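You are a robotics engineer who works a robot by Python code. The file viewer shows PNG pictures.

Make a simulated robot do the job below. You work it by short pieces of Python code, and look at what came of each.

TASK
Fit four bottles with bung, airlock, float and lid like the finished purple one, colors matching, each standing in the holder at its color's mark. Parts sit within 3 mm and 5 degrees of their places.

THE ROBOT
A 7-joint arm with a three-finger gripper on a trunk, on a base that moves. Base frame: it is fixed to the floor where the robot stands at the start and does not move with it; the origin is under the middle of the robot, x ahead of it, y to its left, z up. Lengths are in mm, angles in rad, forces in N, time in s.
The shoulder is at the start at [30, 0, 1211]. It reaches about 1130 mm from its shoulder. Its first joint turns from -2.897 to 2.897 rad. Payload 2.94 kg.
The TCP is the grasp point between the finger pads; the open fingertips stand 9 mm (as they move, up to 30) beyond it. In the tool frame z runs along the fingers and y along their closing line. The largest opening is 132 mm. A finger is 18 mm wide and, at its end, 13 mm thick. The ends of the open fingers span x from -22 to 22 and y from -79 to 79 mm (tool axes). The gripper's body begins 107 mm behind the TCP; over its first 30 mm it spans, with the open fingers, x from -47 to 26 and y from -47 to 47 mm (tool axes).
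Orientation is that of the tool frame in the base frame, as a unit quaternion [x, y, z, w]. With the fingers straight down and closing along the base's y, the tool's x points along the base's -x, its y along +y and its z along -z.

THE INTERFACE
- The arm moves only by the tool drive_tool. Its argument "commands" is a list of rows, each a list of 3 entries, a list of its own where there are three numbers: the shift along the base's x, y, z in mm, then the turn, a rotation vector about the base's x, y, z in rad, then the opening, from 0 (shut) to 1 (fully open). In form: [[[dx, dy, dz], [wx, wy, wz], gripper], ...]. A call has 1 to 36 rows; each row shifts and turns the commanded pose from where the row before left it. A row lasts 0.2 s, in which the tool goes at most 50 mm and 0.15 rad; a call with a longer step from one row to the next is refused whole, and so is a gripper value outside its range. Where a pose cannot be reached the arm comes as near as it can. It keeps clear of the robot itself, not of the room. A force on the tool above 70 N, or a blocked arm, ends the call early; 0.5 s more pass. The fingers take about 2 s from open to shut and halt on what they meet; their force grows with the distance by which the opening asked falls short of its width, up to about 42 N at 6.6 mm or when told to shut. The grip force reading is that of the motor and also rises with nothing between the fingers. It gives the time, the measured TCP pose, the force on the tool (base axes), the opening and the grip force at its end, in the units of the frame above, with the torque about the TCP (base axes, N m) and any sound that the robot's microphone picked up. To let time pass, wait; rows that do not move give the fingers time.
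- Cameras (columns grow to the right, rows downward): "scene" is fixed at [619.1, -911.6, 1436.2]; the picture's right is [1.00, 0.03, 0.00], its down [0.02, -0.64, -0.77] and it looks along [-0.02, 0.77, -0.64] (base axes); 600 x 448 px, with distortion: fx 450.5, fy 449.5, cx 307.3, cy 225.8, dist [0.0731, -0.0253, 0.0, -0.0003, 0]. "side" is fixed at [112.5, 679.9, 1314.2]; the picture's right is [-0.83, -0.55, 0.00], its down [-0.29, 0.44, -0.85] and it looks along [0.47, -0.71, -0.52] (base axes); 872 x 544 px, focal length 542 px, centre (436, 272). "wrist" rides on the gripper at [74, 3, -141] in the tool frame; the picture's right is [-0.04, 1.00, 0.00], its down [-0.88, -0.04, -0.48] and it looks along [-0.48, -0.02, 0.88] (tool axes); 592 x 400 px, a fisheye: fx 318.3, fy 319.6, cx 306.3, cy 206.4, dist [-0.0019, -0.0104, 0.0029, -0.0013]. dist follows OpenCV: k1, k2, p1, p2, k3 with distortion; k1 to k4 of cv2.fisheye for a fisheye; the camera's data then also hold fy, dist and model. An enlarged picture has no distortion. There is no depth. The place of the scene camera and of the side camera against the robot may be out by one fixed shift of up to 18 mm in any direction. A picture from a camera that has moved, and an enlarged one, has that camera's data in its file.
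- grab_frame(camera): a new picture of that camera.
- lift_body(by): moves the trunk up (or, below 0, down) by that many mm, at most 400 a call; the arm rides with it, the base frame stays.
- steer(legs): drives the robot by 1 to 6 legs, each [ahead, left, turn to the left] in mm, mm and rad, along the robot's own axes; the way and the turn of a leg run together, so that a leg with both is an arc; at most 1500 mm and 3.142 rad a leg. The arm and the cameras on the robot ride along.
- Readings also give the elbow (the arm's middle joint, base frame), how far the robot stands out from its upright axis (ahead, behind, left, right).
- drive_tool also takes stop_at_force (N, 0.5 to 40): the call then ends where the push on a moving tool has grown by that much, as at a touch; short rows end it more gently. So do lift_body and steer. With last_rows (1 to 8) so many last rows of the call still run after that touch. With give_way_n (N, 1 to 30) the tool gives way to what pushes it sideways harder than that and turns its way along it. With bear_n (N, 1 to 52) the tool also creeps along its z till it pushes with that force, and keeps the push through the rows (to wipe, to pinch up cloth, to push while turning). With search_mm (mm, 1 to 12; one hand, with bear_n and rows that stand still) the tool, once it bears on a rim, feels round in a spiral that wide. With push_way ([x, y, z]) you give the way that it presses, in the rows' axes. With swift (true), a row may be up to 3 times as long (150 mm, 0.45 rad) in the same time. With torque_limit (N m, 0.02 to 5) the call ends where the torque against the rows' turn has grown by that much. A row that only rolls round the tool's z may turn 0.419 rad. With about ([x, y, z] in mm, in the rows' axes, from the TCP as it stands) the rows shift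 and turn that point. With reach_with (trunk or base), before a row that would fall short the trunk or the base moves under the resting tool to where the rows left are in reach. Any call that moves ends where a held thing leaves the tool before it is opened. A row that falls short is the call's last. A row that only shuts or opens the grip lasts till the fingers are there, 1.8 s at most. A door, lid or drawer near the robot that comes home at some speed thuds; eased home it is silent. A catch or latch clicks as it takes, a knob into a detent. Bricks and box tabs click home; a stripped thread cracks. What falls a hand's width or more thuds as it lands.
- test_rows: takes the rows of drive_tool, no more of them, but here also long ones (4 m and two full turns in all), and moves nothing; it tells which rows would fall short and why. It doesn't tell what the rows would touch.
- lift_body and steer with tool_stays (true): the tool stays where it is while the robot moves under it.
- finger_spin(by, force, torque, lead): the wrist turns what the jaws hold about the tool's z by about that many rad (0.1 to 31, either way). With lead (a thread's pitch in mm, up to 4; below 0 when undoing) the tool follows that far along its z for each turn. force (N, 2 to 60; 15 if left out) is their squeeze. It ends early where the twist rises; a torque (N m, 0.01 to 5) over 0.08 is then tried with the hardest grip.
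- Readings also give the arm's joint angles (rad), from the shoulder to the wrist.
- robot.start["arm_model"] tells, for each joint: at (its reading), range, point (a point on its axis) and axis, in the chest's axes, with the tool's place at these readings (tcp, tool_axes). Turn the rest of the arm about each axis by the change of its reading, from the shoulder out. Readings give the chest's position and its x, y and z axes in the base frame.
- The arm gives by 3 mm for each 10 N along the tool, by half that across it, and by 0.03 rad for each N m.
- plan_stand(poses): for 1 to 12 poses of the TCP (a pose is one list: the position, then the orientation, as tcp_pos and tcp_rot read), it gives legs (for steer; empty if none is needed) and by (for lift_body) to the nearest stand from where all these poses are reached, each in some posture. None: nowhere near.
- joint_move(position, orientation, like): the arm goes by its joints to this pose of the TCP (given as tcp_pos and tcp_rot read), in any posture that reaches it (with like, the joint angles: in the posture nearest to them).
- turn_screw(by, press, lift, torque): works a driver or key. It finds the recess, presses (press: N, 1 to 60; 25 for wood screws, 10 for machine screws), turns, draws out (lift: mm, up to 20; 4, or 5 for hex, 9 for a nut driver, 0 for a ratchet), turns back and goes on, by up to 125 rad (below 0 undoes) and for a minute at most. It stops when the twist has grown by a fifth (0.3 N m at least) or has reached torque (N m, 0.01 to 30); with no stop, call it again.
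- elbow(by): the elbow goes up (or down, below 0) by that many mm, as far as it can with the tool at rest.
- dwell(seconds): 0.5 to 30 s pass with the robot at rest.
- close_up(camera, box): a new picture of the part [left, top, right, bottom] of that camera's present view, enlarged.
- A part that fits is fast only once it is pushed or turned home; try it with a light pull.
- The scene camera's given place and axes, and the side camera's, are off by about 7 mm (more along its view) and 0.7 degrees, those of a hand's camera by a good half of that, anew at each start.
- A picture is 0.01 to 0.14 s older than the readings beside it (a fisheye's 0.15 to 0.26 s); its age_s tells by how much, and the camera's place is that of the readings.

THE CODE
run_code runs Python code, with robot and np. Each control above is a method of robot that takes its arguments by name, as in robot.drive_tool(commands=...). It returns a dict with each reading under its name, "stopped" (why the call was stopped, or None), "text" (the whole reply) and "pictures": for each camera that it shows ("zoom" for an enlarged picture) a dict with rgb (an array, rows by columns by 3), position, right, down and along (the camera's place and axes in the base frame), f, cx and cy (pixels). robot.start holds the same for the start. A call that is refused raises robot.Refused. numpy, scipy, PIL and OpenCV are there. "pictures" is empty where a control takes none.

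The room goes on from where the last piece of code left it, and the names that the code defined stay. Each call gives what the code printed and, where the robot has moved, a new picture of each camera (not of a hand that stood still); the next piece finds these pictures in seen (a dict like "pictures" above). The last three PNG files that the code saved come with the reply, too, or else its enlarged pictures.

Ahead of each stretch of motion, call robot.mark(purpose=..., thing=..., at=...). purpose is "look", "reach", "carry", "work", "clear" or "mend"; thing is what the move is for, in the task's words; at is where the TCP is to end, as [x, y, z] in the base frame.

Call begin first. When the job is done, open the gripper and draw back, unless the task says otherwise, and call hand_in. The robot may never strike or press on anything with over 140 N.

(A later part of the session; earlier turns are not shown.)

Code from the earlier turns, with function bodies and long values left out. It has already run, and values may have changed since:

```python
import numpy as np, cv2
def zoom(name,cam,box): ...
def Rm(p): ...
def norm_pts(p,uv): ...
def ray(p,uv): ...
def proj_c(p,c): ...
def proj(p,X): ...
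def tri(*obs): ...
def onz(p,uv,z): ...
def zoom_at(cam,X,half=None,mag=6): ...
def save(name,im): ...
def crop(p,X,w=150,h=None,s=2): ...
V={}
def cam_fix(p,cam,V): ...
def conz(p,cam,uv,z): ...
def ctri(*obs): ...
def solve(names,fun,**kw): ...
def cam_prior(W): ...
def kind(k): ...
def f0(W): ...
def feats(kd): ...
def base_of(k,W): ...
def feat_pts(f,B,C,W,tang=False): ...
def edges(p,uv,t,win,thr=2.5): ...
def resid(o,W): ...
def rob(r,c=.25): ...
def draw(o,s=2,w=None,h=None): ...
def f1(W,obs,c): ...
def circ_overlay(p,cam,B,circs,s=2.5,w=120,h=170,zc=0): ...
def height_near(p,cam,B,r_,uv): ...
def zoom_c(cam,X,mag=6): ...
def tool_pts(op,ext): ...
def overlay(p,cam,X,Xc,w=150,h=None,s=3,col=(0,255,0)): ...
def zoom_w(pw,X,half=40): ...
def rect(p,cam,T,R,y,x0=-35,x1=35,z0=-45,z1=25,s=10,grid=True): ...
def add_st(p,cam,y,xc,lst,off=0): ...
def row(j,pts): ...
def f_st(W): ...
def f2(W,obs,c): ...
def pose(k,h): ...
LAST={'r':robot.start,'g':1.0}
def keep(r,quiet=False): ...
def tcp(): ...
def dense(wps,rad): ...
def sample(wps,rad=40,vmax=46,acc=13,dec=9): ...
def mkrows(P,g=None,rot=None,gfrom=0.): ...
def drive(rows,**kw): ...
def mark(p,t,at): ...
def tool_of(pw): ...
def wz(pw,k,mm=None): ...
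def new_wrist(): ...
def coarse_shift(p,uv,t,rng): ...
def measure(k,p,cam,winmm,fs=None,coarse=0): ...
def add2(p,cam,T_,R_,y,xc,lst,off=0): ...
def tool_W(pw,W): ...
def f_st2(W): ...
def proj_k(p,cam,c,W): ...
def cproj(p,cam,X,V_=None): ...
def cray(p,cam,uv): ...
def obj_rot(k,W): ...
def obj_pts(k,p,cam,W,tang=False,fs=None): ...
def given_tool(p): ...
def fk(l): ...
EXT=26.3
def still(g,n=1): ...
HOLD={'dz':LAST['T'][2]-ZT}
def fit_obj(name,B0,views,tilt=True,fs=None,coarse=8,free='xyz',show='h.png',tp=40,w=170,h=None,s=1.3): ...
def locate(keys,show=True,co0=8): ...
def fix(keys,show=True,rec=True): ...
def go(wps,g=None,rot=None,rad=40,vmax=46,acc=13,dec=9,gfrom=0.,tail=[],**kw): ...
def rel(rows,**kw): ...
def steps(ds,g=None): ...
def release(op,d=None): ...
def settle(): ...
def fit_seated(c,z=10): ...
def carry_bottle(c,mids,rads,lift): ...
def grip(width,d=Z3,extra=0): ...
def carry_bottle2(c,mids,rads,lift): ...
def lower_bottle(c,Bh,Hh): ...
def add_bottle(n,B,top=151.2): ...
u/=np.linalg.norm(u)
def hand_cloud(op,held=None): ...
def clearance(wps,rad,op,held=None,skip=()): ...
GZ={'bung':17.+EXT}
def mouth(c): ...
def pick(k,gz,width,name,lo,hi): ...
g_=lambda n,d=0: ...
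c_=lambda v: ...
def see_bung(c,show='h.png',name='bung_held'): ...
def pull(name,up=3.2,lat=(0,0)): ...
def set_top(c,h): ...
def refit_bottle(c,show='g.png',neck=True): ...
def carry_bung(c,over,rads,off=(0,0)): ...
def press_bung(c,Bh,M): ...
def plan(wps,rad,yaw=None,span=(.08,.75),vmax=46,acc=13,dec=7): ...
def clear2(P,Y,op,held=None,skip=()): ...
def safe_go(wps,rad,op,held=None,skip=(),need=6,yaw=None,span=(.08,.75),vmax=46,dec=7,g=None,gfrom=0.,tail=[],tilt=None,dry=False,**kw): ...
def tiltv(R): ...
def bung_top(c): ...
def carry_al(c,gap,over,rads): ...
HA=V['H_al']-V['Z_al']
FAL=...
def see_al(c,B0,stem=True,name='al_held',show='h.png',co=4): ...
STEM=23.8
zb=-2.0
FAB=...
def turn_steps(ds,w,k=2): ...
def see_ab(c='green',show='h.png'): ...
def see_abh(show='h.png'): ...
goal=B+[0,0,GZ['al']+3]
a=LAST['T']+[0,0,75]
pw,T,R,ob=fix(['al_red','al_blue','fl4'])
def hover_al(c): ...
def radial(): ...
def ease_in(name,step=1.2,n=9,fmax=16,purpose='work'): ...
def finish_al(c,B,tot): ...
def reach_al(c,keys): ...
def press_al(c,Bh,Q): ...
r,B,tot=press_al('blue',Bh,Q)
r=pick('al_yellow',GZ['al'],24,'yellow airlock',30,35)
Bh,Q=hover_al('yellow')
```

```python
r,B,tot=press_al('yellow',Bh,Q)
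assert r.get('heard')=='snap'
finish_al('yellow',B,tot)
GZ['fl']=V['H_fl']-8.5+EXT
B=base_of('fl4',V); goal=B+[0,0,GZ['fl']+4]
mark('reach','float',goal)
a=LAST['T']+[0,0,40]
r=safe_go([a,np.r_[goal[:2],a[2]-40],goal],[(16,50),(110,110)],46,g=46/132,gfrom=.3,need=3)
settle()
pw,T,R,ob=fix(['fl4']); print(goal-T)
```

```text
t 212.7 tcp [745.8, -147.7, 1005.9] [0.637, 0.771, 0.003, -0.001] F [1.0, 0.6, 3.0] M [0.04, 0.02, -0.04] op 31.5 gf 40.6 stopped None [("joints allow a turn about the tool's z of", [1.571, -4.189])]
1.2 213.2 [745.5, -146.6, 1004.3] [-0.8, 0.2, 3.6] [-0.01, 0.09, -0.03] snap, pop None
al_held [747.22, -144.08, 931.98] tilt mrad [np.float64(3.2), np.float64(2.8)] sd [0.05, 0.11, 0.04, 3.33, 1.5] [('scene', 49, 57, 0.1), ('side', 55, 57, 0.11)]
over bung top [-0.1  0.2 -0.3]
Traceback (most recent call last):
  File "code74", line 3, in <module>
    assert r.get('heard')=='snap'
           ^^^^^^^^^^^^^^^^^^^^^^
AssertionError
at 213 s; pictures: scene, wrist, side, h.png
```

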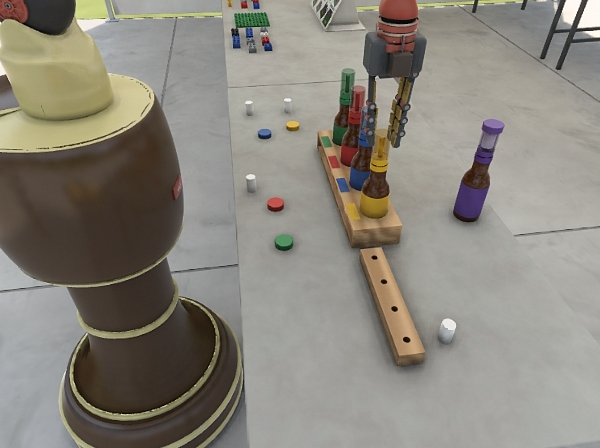

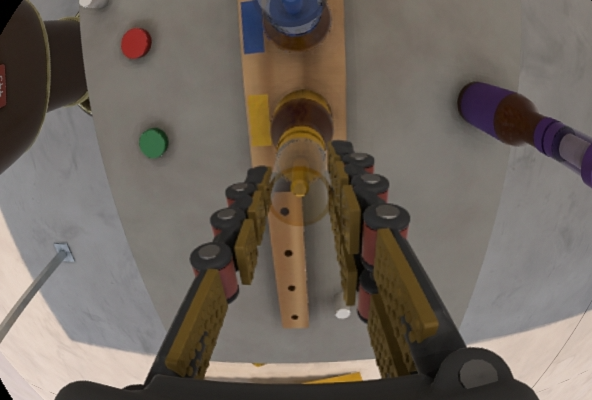

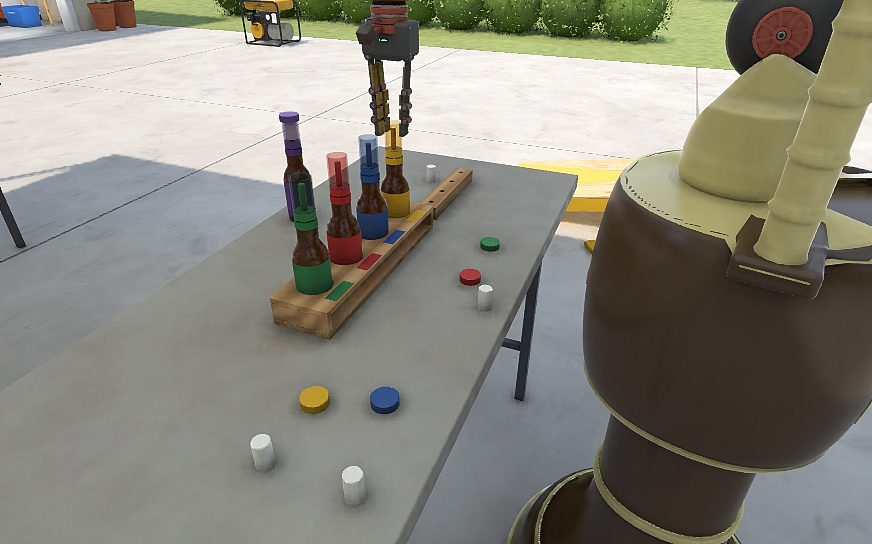

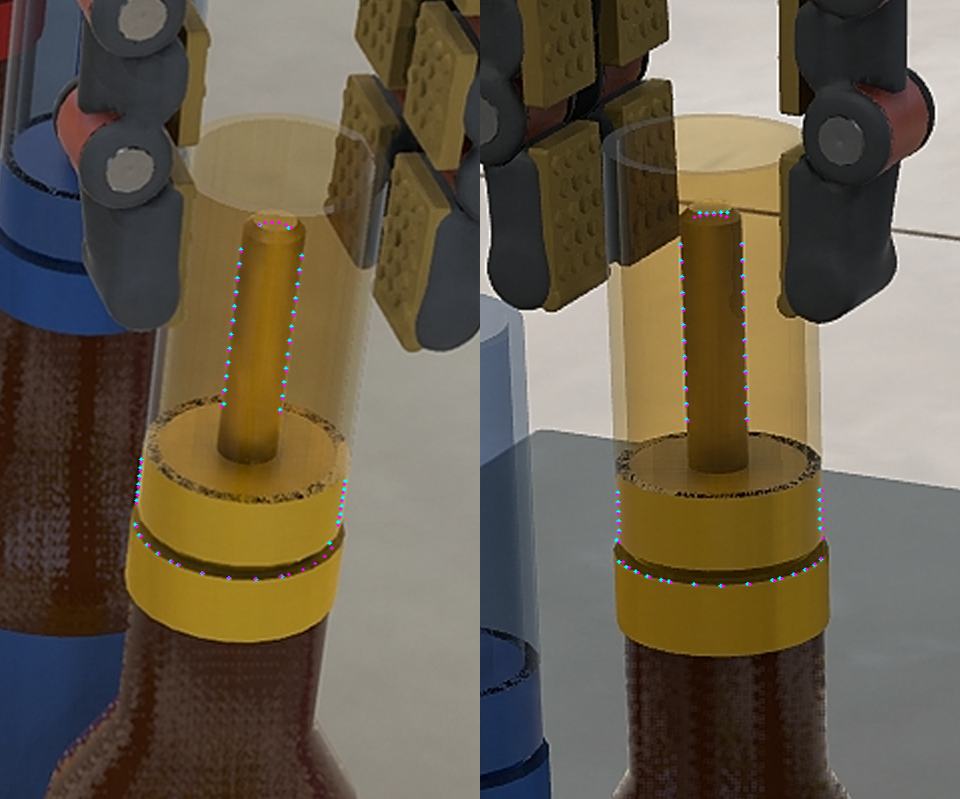

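```python
B,Q=see_ab('yellow',show=None)
LAST['T']=B+Q@[0,0,HOLD['dz']]
f=pull('yellow airlock',4.2)
B,Q=see_ab('yellow')
```

```text
al_held [747.4, -144.27, 934.29] tilt mrad [np.float64(-0.4), np.float64(-1.6)] sd [0.03, 0.05, 0.03, 2.05, 1.0] [('scene', 82, 84, 0.08), ('side', 84, 84, 0.09)]
flange - mouth [0.2 0.1 0.2]
t 214.0 tcp [745.9, -147.7, 1008.1] [0.637, 0.77, 0.001, 0.0] F [-0.6, -1.2, 0.3] M [-0.03, -0.02, 0.0] op 31.5 gf 40.5 stopped None [('mean force', [0.36, 0.24, -0.03]), ("joints allow a turn about the tool's z of", [1.571, -4.189])]
al_held [747.69, -144.56, 936.21] tilt mrad [np.float64(-0.6), np.float64(-2.9)] sd [0.03, 0.05, 0.03, 2.0, 0.99] [('scene', 83, 84, 0.09), ('side', 84, 84, 0.08)]
flange - mouth [ 0.5 -0.1  2.1]
at 214 s; pictures: scene, wrist, side, h.png
```

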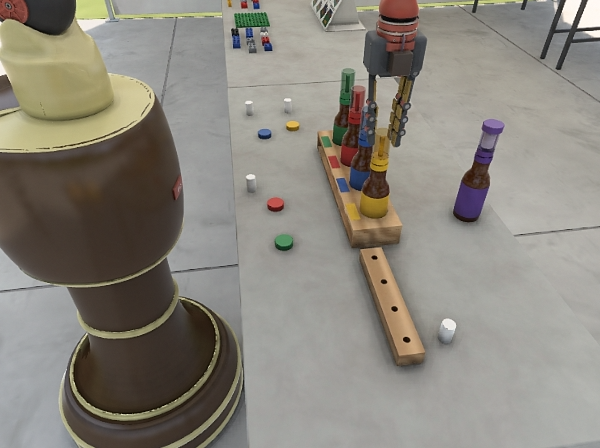

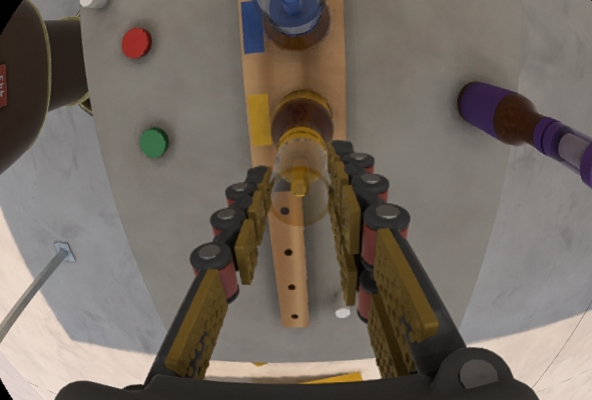

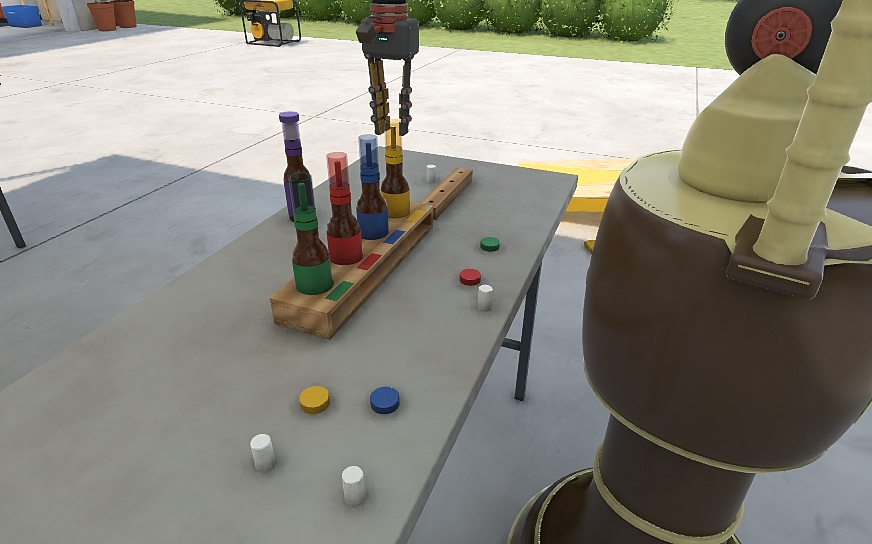

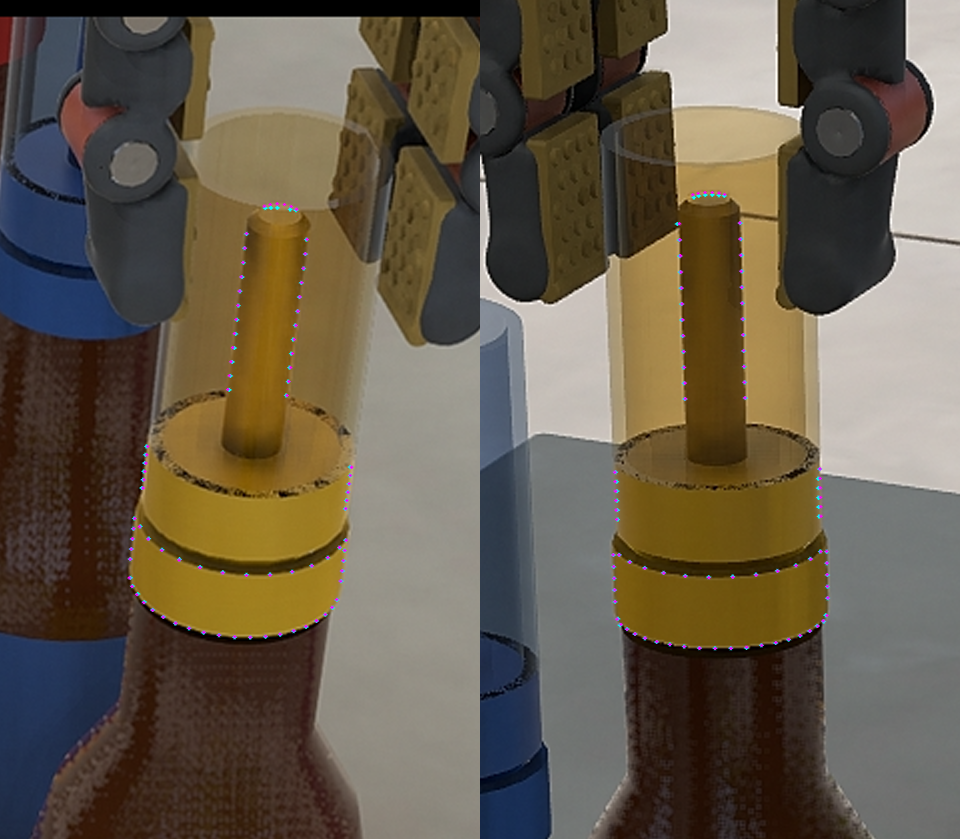

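```python
LAST['T']=B+Q@[0,0,HOLD['dz']]
mark('mend','yellow bung',LAST['T']+[0,0,39])
r=go([LAST['T']+[0,0,39]],tail=still(LAST['g'],2))
B,Q=see_abh(show='g.png')
refit_bottle('yellow',None); M=mouth('yellow'); 
V['bot_syellow.ax']=V['bot_syellow.ay']=0; M2=mouth('yellow'); print(M,M2)
M=(M+M2)/2
e=M-(B+Q@[0,0,zb-12.01]); print('mouth - flange',e)
assert np.linalg.norm(e[:2])<2.5
LAST['T']=B+Q@[0,0,HOLD['dz']]
mark('mend','yellow bung',LAST['T']+e)
r=go([LAST['T']+e*[1,1,.5],LAST['T']+e-[0,0,1.2]],rad=8,vmax=10,dec=2.5)
if not r.get('heard'): r,tot=ease_in('yellow bung',n=4,fmax=10)
B,Q=see_ab('yellow')
```

```text
t 215.3 tcp [747.4, -147.8, 1047.1] [0.637, 0.77, 0.001, 0.0] F [0.2, 0.3, 0.4] M [-0.01, -0.03, -0.04] op 31.5 gf 40.7 stopped None [('mean force', [-0.28, -0.01, -0.78]), ("joints allow a turn about the tool's z of", [1.571, -4.189])]
al_held [748.03, -144.83, 976.44] tilt mrad [np.float64(-2.7), np.float64(-3.9)] sd [0.02, 0.04, 0.02, 1.48, 0.88] [('scene', 98, 98, 0.07), ('side', 98, 98, 0.07)]
bot_syellow [747.64, -144.0, 768.94] tilt mrad [np.float64(3.6), np.float64(-0.2)] sd [0.08, 0.17, 0.04, 1.46, 0.83] [('scene', 48, 48, 0.06), ('side', 47, 48, 0.08)]
from hole [-1.3  0.1 10. ]
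[ 747.6 -144.5  920.1] [ 747.6 -144.   920.1]
mouth - flange [ -0.5   0.6 -42.4]
t 216.8 tcp [746.5, -146.0, 1007.4] [0.637, 0.77, 0.001, 0.0] F [-0.7, -0.1, 3.5] M [0.02, 0.04, 0.03] op 31.5 gf 40.9 stopped None [("joints allow a turn about the tool's z of", [1.571, -4.189])]
1.2 217.3 [745.3, -147.0, 1003.9] [-0.2, -0.5, 5.0] [-0.1, 0.01, -0.02] None None
2.4 217.6 [745.6, -147.0, 1003.9] [-1.1, -1.4, 8.4] [-0.02, 0.2, 0.03] None None
3.6 217.9 [745.8, -146.9, 1003.8] [-0.7, -1.0, 10.2] [-0.06, 0.18, -0.03] None None
al_held [747.72, -143.84, 934.13] tilt mrad [np.float64(-2.0), np.float64(-0.4)] sd [0.03, 0.05, 0.03, 1.98, 0.99] [('scene', 82, 84, 0.09), ('side', 83, 84, 0.09)]
flange - mouth [0.1 0.1 0. ]
at 218 s; pictures: scene, wrist, side, g.png, h.png
```

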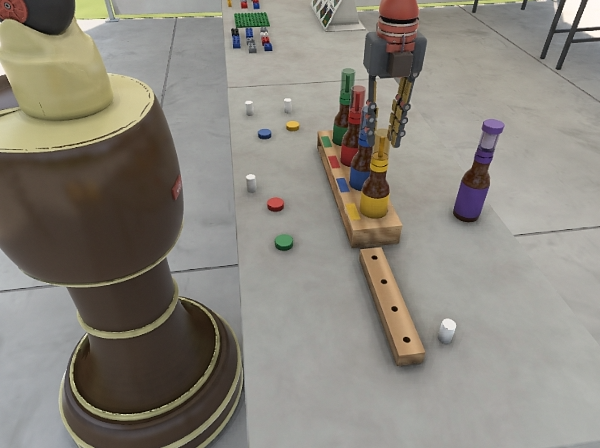

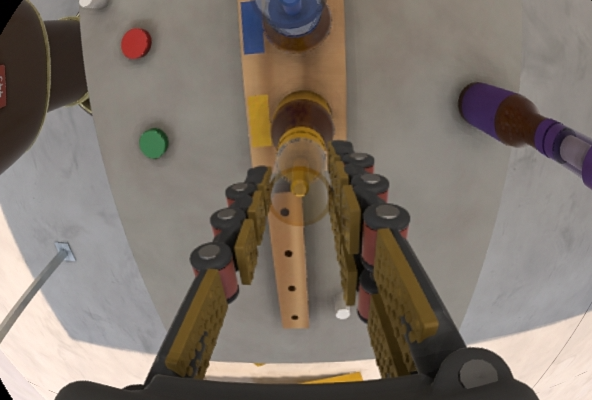

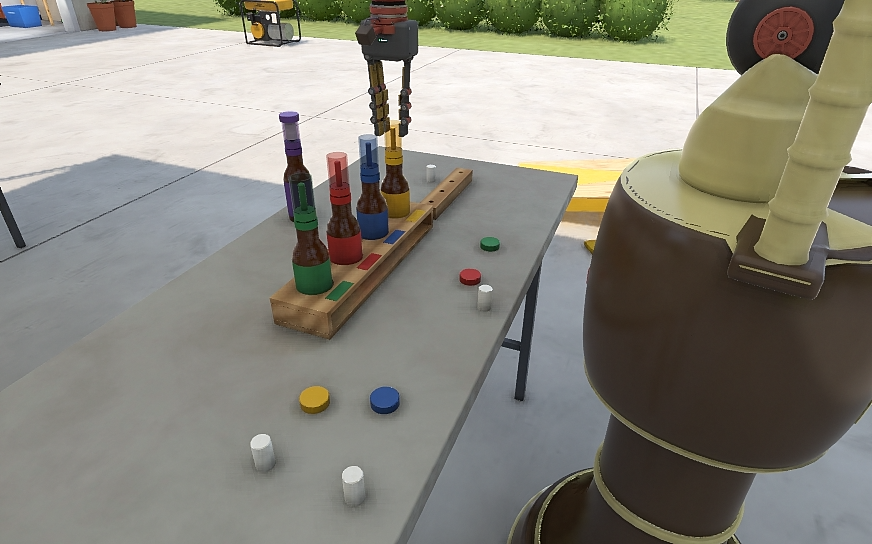

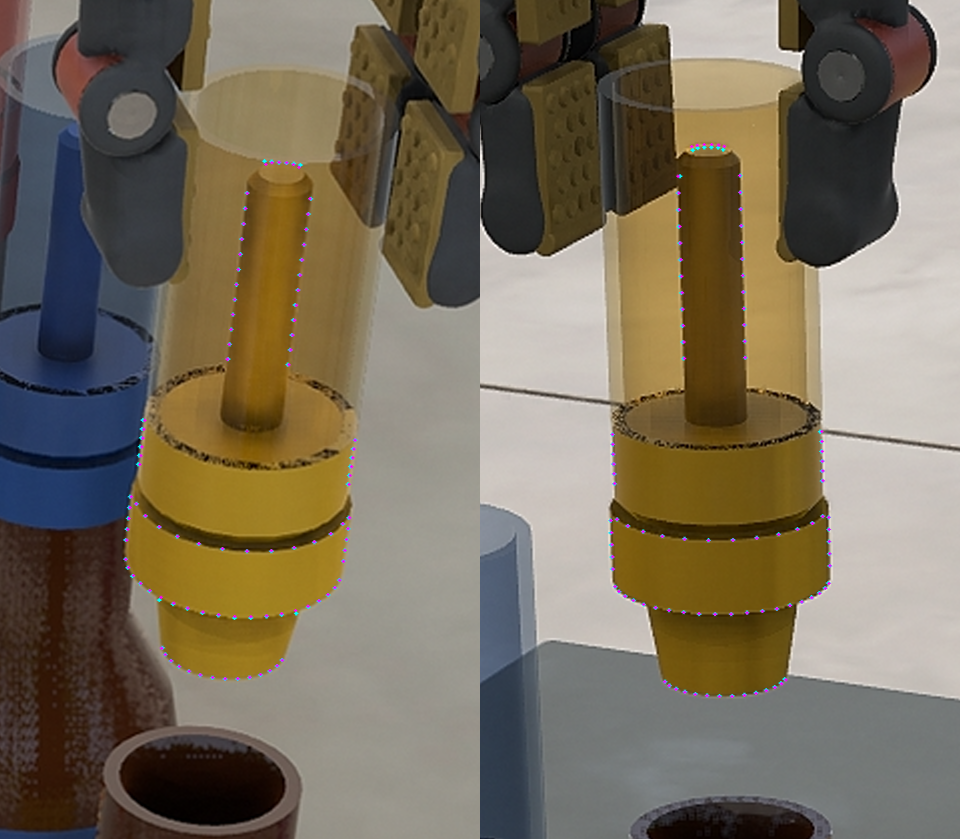

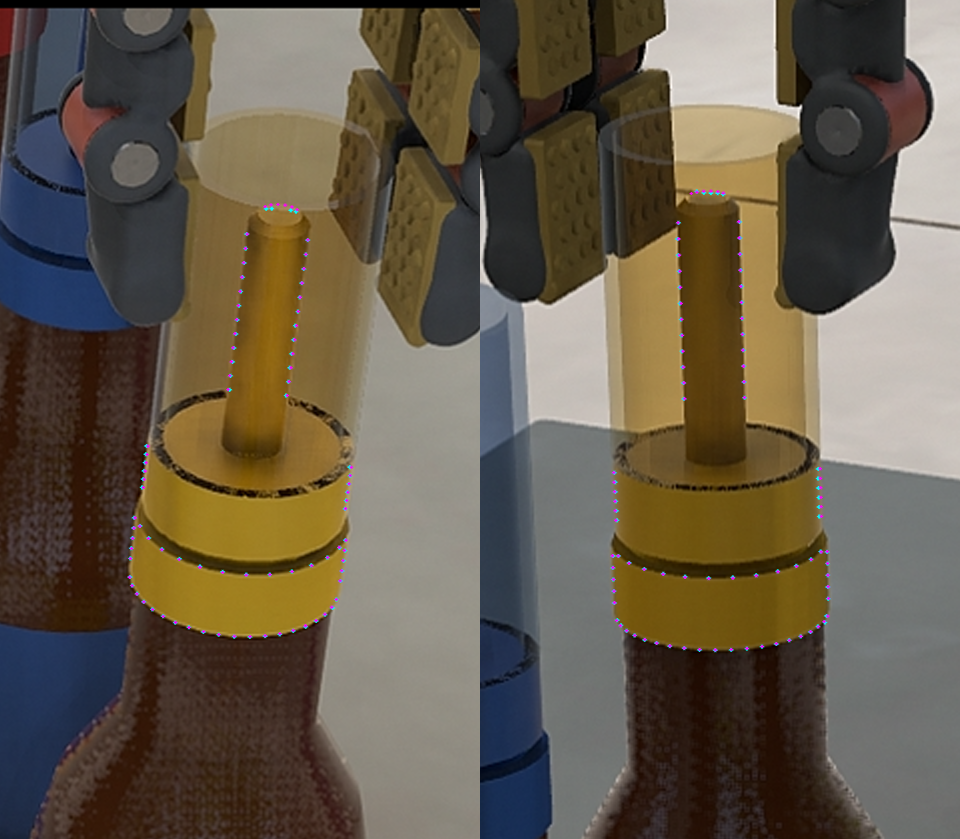

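```python
LAST['T']=B+Q@[0,0,HOLD['dz']]
M=mouth('yellow'); M=B+Q@[0,0,zb-12.01]
goal=M+[0,0,1.3+1.2+EXT]
mark('mend','yellow bung',goal)
T_=LAST['T'].copy()
rel(steps([[.3,0,2.5],[0,0,2.3]])+still(52/132,1))
LAST['T']=T_+[0,0,.3]
r=go([goal],dec=6,tail=still(LAST['g'],2))
B,Q=see_ab('yellow')
settle()
pw,T,R,ob=fix(['lid_green','lid_red','purple'],show=False)
fl=B+Q@[0,0,zb-12.01]
d=fl+[0,0,1.2+EXT]-LAST['T']; print(d)
```

```text
t 219.2 tcp [745.2, -146.3, 1002.8] [0.637, 0.771, -0.001, 0.0] F [-0.1, 0.2, 0.1] M [0.0, -0.05, 0.0] op 52.0 gf 0.1 stopped None [("joints allow a turn about the tool's z of", [1.571, -4.189])]
t 220.9 tcp [744.7, -146.1, 951.5] [0.638, 0.77, 0.0, 0.0] F [-0.4, -0.5, 0.8] M [-0.01, 0.01, 0.02] op 52.0 gf 0.0 stopped None [('mean force', [-0.12, -0.2, -0.49]), ("joints allow a turn about the tool's z of", [1.571, -4.189])]
al_held [747.7, -144.1, 934.11] tilt mrad [np.float64(0.1), np.float64(1.7)] sd [0.03, 0.05, 0.02, 1.79, 0.98] [('scene', 84, 84, 0.05), ('side', 83, 84, 0.07)]
flange - mouth [ 0.  -0.1  0. ]
hand [745.81, -143.96, 948.82] tilt [ 1.4 -1.8  0.4] | true-read [1.01, 2.14, -2.78] sd [0.25, 0.14, 0.04] [('lid_green', 46, 0.1), ('lid_red', 45, 0.15), ('purple', 52, 0.04)]
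   true - expected [-1.91, -0.1, -0.1]
[ 1.9 -0.1 -1.2]
at 221 s; pictures: scene, wrist, side, h.png
```

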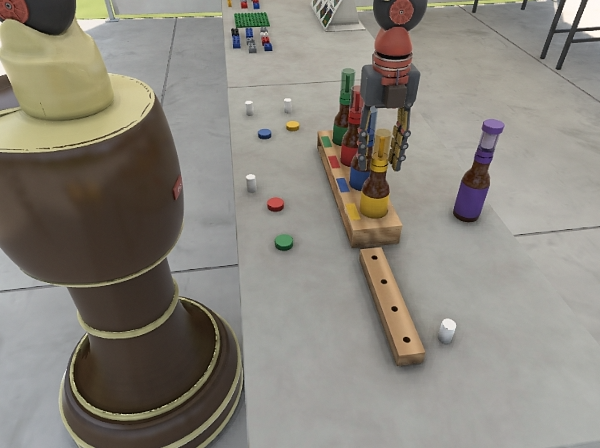

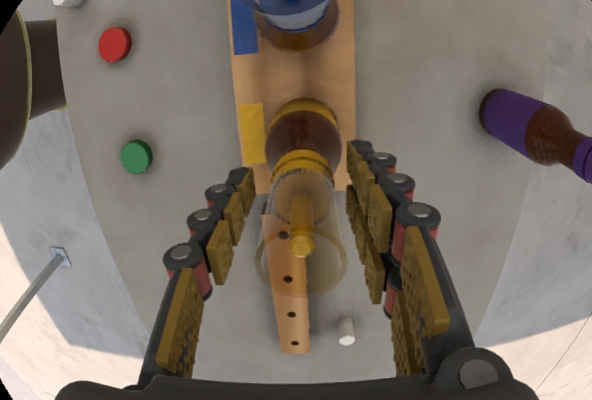

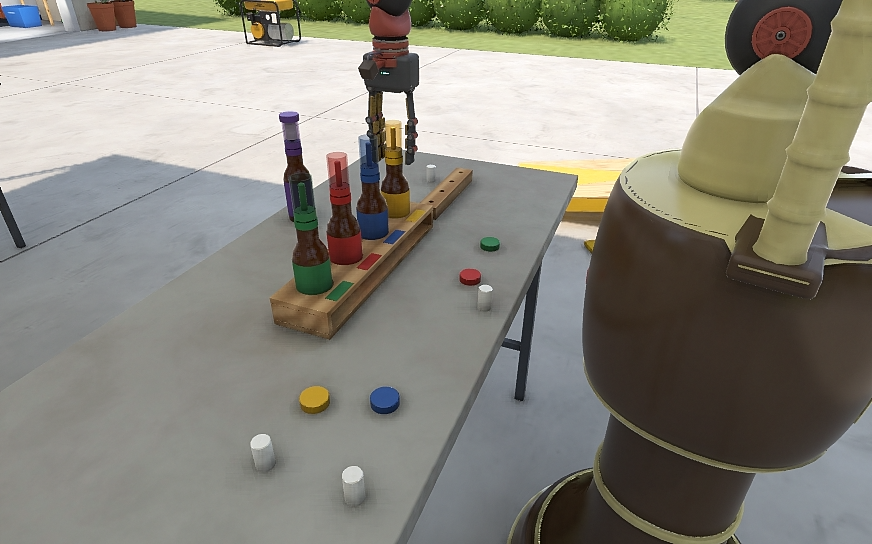

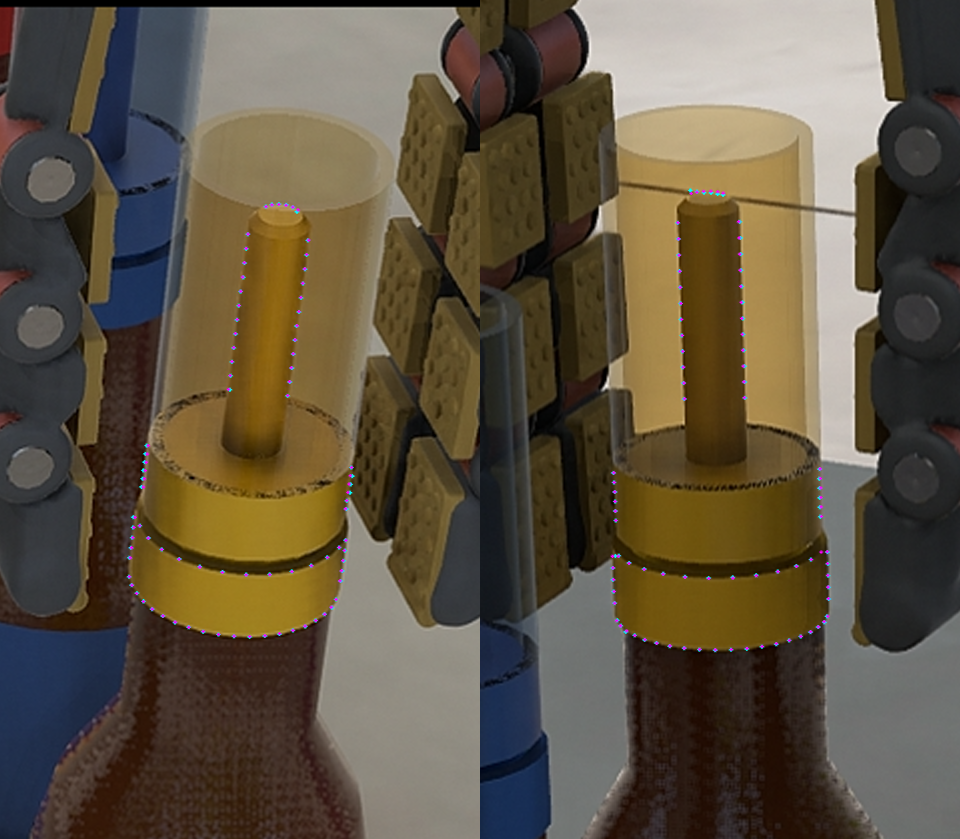

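```python
mark('mend','yellow bung',LAST['T']+d)
r=rel(steps([d*[.9,1,1]])+still(26/132,2))
HOLD['dz']=1.2+EXT-14.01
tot=0
if not r.get('heard'): r,tot=ease_in('yellow bung',n=5,fmax=10)
B,Q=see_ab('yellow')
```

```text
t 223.2 tcp [747.2, -146.3, 949.5] [0.637, 0.771, 0.003, -0.003] F [-1.1, 0.4, -0.2] M [0.0, 0.0, 0.03] op 33.5 gf 40.0 stopped None [('mean force', [-0.46, -0.14, -0.02]), ("joints allow a turn about the tool's z of", [1.571, -4.189]), ('heard', 'snap')]
al_held [749.57, -143.98, 934.55] tilt mrad [np.float64(-4.5), np.float64(10.4)] sd [0.04, 0.06, 0.03, 2.33, 1.27] [('scene', 80, 84, 0.1), ('side', 69, 84, 0.09)]
flange - mouth [ 1.8 -0.   0.5]
at 223 s; pictures: scene, wrist, side, h.png
```

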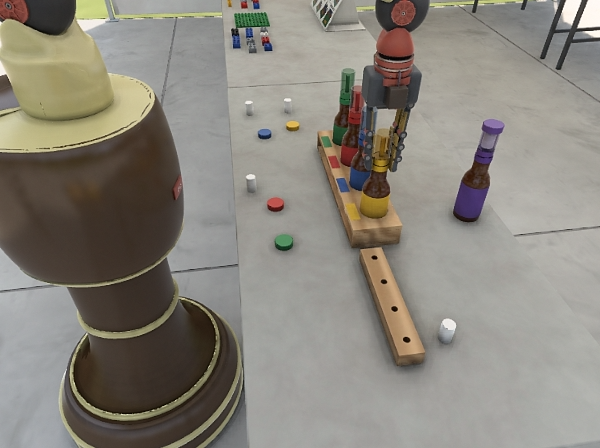

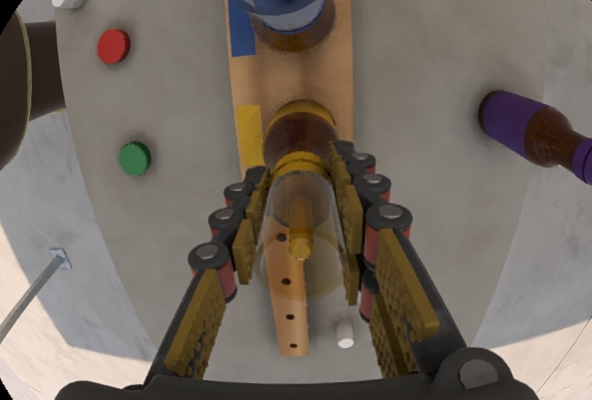

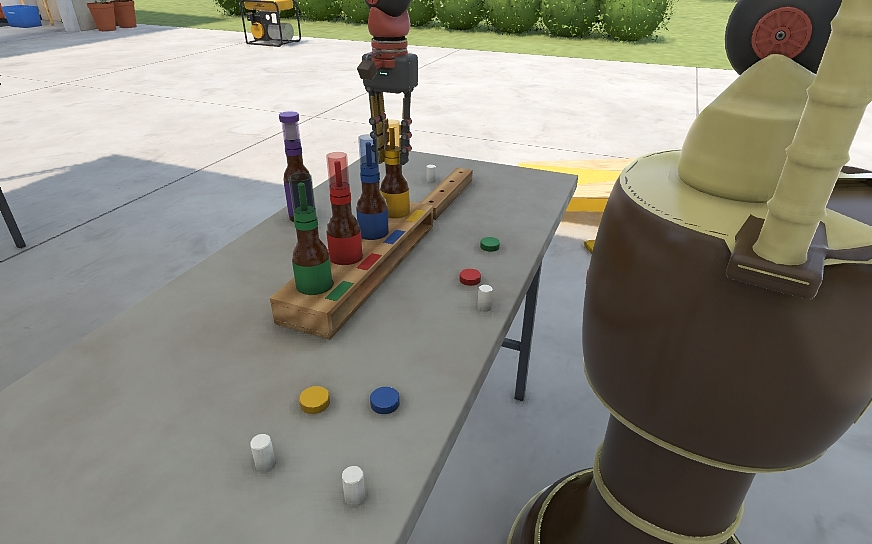

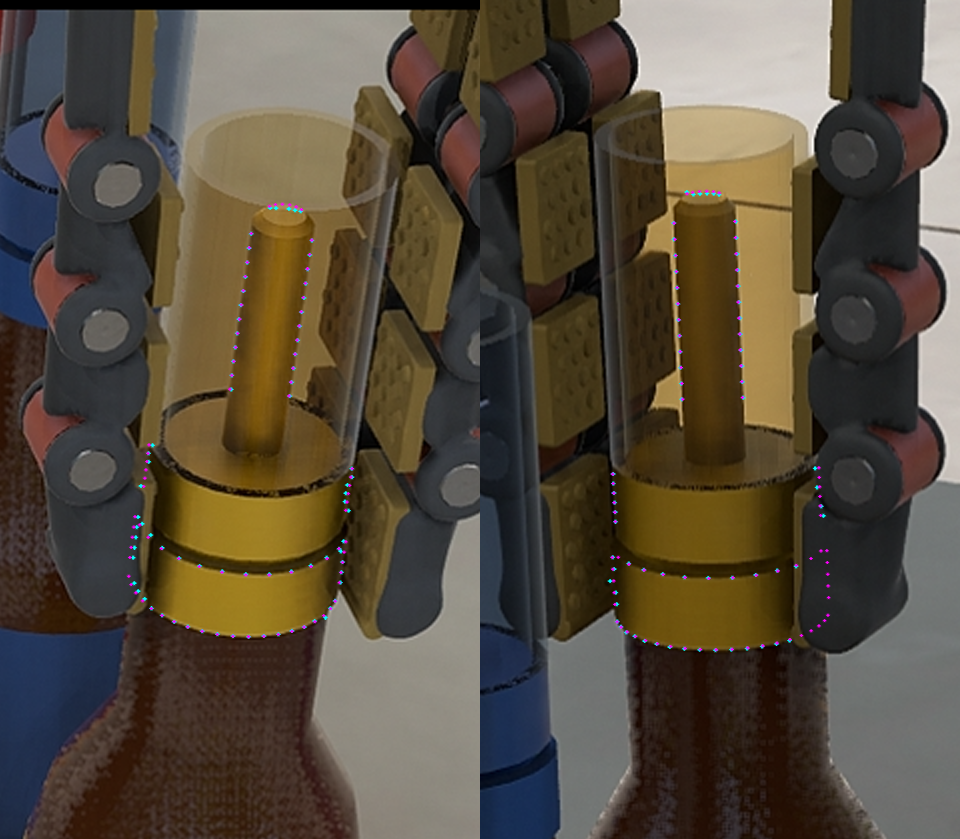

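```python
LAST['T']=B+Q@[0,0,HOLD['dz']]
mark('mend','yellow bung',LAST['T']+[0,0,3])
r=rel(steps([[-.3,0,3.]])+still(LAST['g'],3))
B,Q=see_ab('yellow'); refit_bottle('yellow',None)
```

```text
t 224.1 tcp [746.5, -146.3, 951.8] [0.637, 0.771, 0.003, -0.003] F [0.1, 1.4, -3.7] M [-0.01, 0.02, 0.01] op 33.5 gf 40.2 stopped None [('mean force', [0.24, -0.04, -3.13]), ("joints allow a turn about the tool's z of", [1.571, -4.189])]
al_held [749.48, -144.56, 937.04] tilt mrad [np.float64(-2.8), np.float64(9.2)] sd [0.04, 0.07, 0.03, 2.41, 1.33] [('scene', 83, 84, 0.1), ('side', 71, 84, 0.09)]
flange - mouth [ 1.7 -0.6  3. ]
bot_syellow [747.69, -144.38, 771.66] tilt mrad [np.float64(1.3), np.float64(9.9)] sd [0.09, 0.16, 0.04, 1.42, 0.93] [('scene', 48, 48, 0.08), ('side', 47, 48, 0.08)]
from hole [-1.2 -0.3 12.8]
at 224 s; pictures: scene, wrist, side, h.png
```

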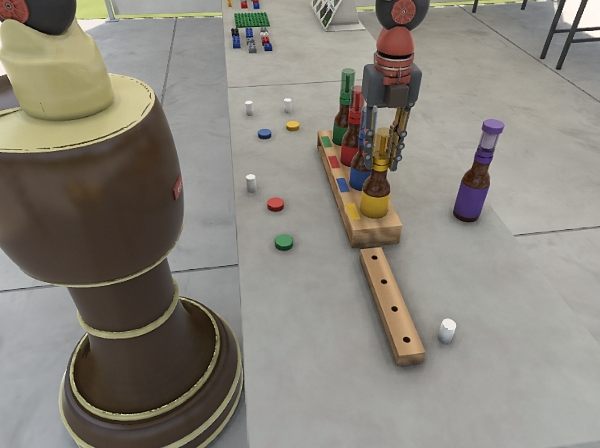

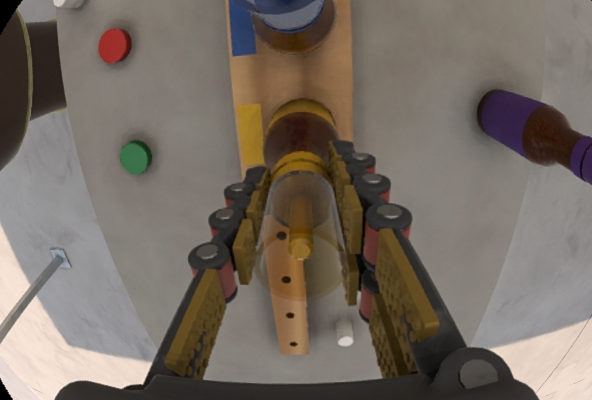

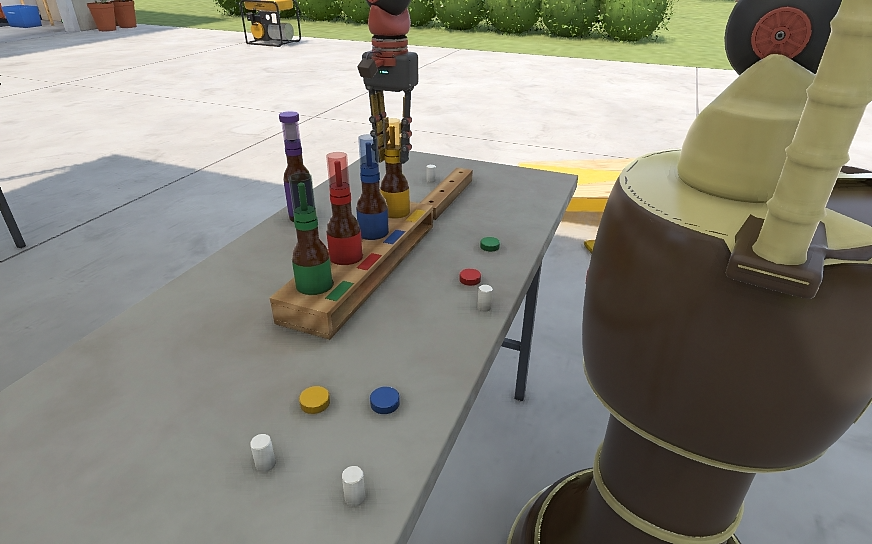

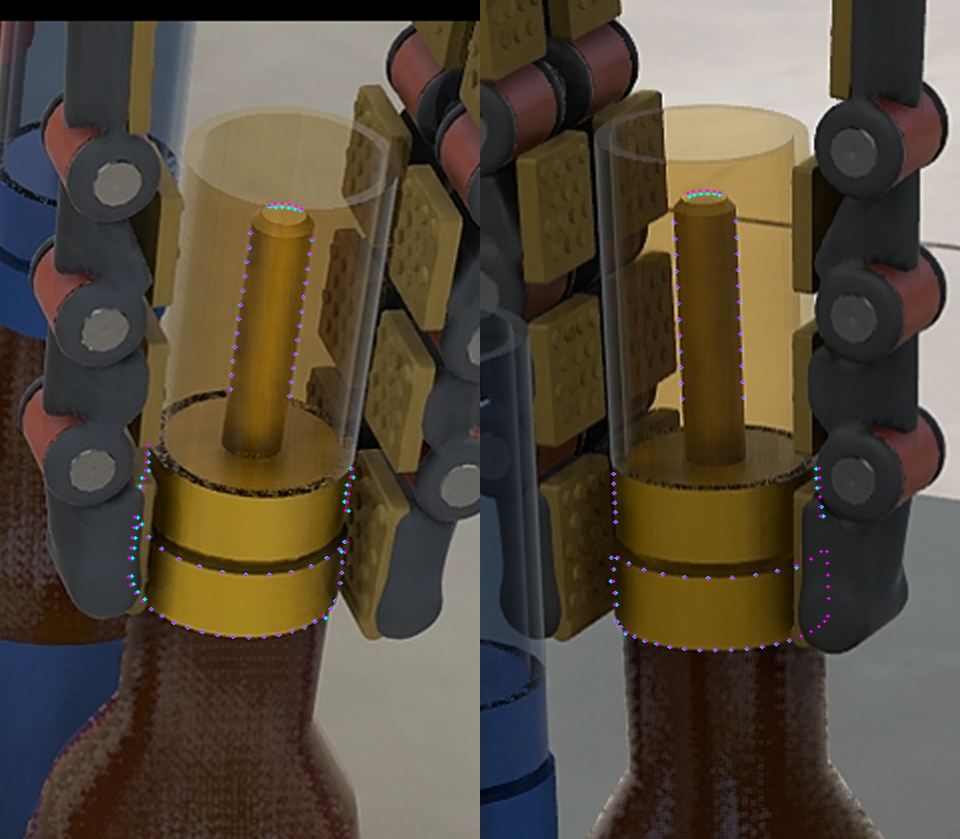

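```python
LAST['T']=B+Q@[0,0,HOLD['dz']]
mark('clear','yellow airlock',LAST['T']+[0,0,80])
release(56,[.7,.2,-3.1]); set_top('yellow',229.9)
GZ['fl']=V['H_fl']-8.5+EXT
B=base_of('fl4',V); goal=B+[0,0,GZ['fl']+4]
mark('reach','float',goal)
a=LAST['T']+[0,0,40]; b=a-u*70
r=safe_go([a,b,np.r_[goal[:2],a[2]-40],goal],[(30,35),35,(100,100)],56,g=46/132,gfrom=.4)
settle()
pw,T,R,ob=fix(['fl4']); print(goal-T)
```

```text
t 225.6 tcp [747.1, -147.2, 949.7] [0.637, 0.771, 0.004, -0.001] F [0.1, -0.7, -0.1] M [-0.04, 0.04, 0.03] op 56.4 gf 0.2 stopped None [("joints allow a turn about the tool's z of", [1.571, -4.189])]
rows 15 clearance [('Byellow', 9.2), ('rack', 13.7), ('fl4', 16.4), ('Bblue', 60.5)]
t 229.8 tcp [849.7, -437.5, 825.4] [0.636, 0.771, 0.002, -0.002] F [0.2, 0.1, 0.7] M [0.02, 0.0, 0.02] op 46.5 gf 0.0 stopped None [("joints allow a turn about the tool's z of", [1.92, -3.84])]
hand [853.62, -435.02, 819.59] tilt [9.2 0.1 2.4] | true-read [2.82, 1.68, -4.91] sd [0.53, 0.53, 0.38] [('fl4', 38, 0.05)]
   true - expected [-0.11, 0.6, -1.35]
[ 0.1 -0.6  1.4]
at 230 s; pictures: scene, wrist, side, w.png
```

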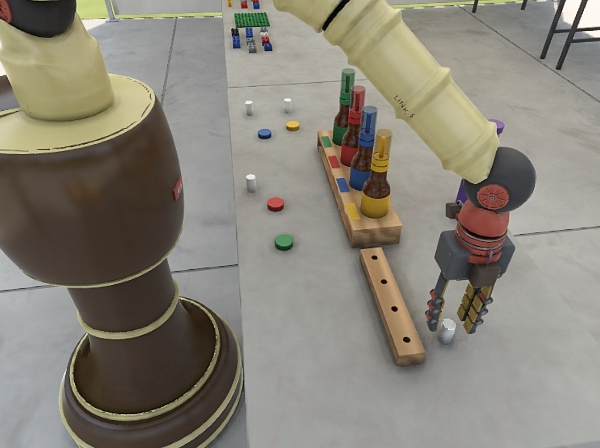

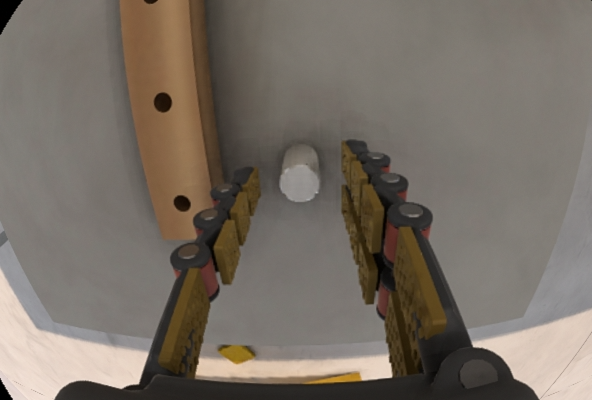

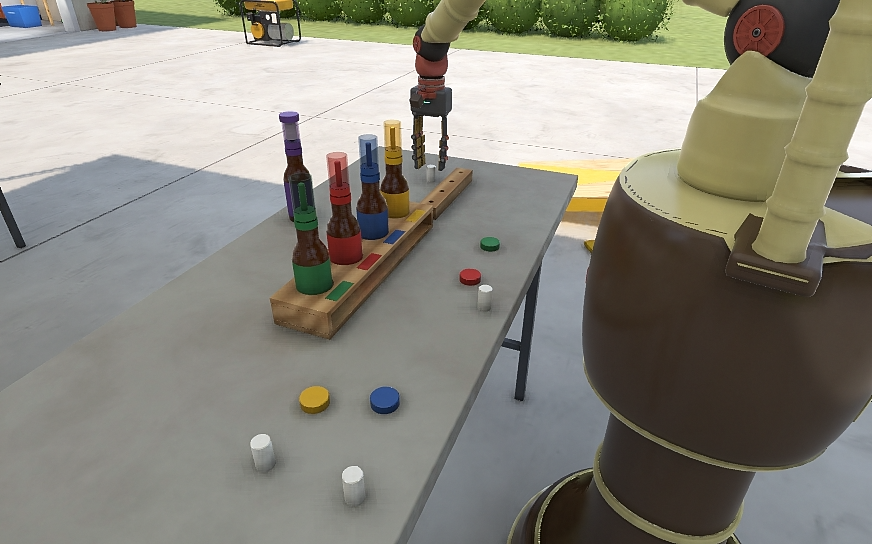

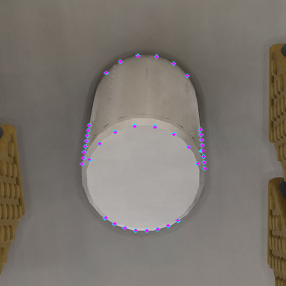

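```python
FFL=[('side',g_('R_fl'),(c_(3),c_(28)),0,0,12),('arc',g_('R_fl'),c_(0),-75,75,14),('arc',g_('R_fl',-1),g_('H_fl'),140,220,6)]
FAT=FAL+[('arc',g_('R_bung'),c_(zb-12.01),-80,80,20),('side',g_('R_bung'),(c_(zb-10),c_(zb-2)),0,0,5),('arc',g_('R_bung'),c_(zb),-70,70,12)]
def see_stack(c,show=None,pipe=True):
    k='al_s'+c; B0=base_of(k,V) if k+'.x' in V else base_of('h_'+c,V)+[0,0,175.4]
    vs=[(zoom_c(cm,B0+[0,0,25]),cm) for cm in('scene','side')]
    fs=FAB+[('side',g_('R_al'),(c_(16),c_(46)),0,0,8)] if pipe else [FAB[0]]+FAB[3:]+[('side',g_('R_al'),(c_(16),c_(46)),0,0,8)]
    B,ob=fit_obj(k,B0,vs,fs=fs,w=120,h=210,s=2.,coarse=3,tp=4,show=show)
    return B+obj_rot(k,V)@np.array([0,0,HA])
def carry_fl(c,over,rads,mid=None):
    top=see_stack(c); goal=top+[0,0,5+HOLD['dz']]
    held=[(11.6,-HOLD['dz']),(1,-HOLD['dz'])]
    mark('carry','float',goal); zt_=goal[2]+over
    r=safe_go([np.r_[LAST['T'][:2],zt_],np.r_[goal[:2],zt_],goal],rads,23,held,need=4.4,tail=still(LAST['g'],3))
    B0=LAST['T']-[0,0,HOLD['dz']]
    vs=[(zoom_c(cm,B0+[0,0,12]),cm) for cm in('scene','side')]
    Bh,ob=fit_obj('fl_held',B0,vs,fs=FFL,w=120,h=170,s=2.,coarse=4,tp=15)
    print('float - rim',np.round(Bh-top,2)); return Bh,top
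r=pick('fl4',GZ['fl'],19.5,'float',19,24)
Bh,top=carry_fl('yellow',20,[(150,130),(60,18)])
```

```text
t 231.8 tcp [851.7, -436.5, 821.2] [0.636, 0.771, 0.002, -0.004] F [0.6, 0.6, 0.0] M [0.0, 0.01, 0.01] op 22.1 gf 8.3 stopped None [('mean force', [0.27, -0.05, 0.17]), ("joints allow a turn about the tool's z of", [1.92, -3.84])]
al_syellow [749.05, -144.56, 934.3] tilt mrad [np.float64(-2.6), np.float64(-1.2)] sd [0.03, 0.05, 0.03, 1.63, 0.97] [('scene', 100, 100, 0.09), ('side', 100, 100, 0.11)]
rows 17 clearance [('Byellow', 5.1), ('rack', 29.7), ('Bblue', 72.2), ('Bred', 166.8)]
t 236.7 tcp [746.2, -147.1, 1063.9] [0.636, 0.771, 0.001, -0.003] F [0.4, -0.9, -0.7] M [0.04, 0.05, 0.02] op 22.1 gf 8.2 stopped None [('mean force', [-0.15, -0.08, 0.17]), ("joints allow a turn about the tool's z of", [1.571, -4.189])]
fl_held [747.97, -143.39, 1003.48] tilt mrad [np.float64(0.4), np.float64(-2.4)] sd [0.06, 0.12, 0.03, 5.99, 3.95] [('scene', 42, 44, 0.03), ('side', 44, 44, 0.13)]
float - rim [-1.   1.   4.5]
at 237 s; pictures: scene, wrist, side, h.png
```

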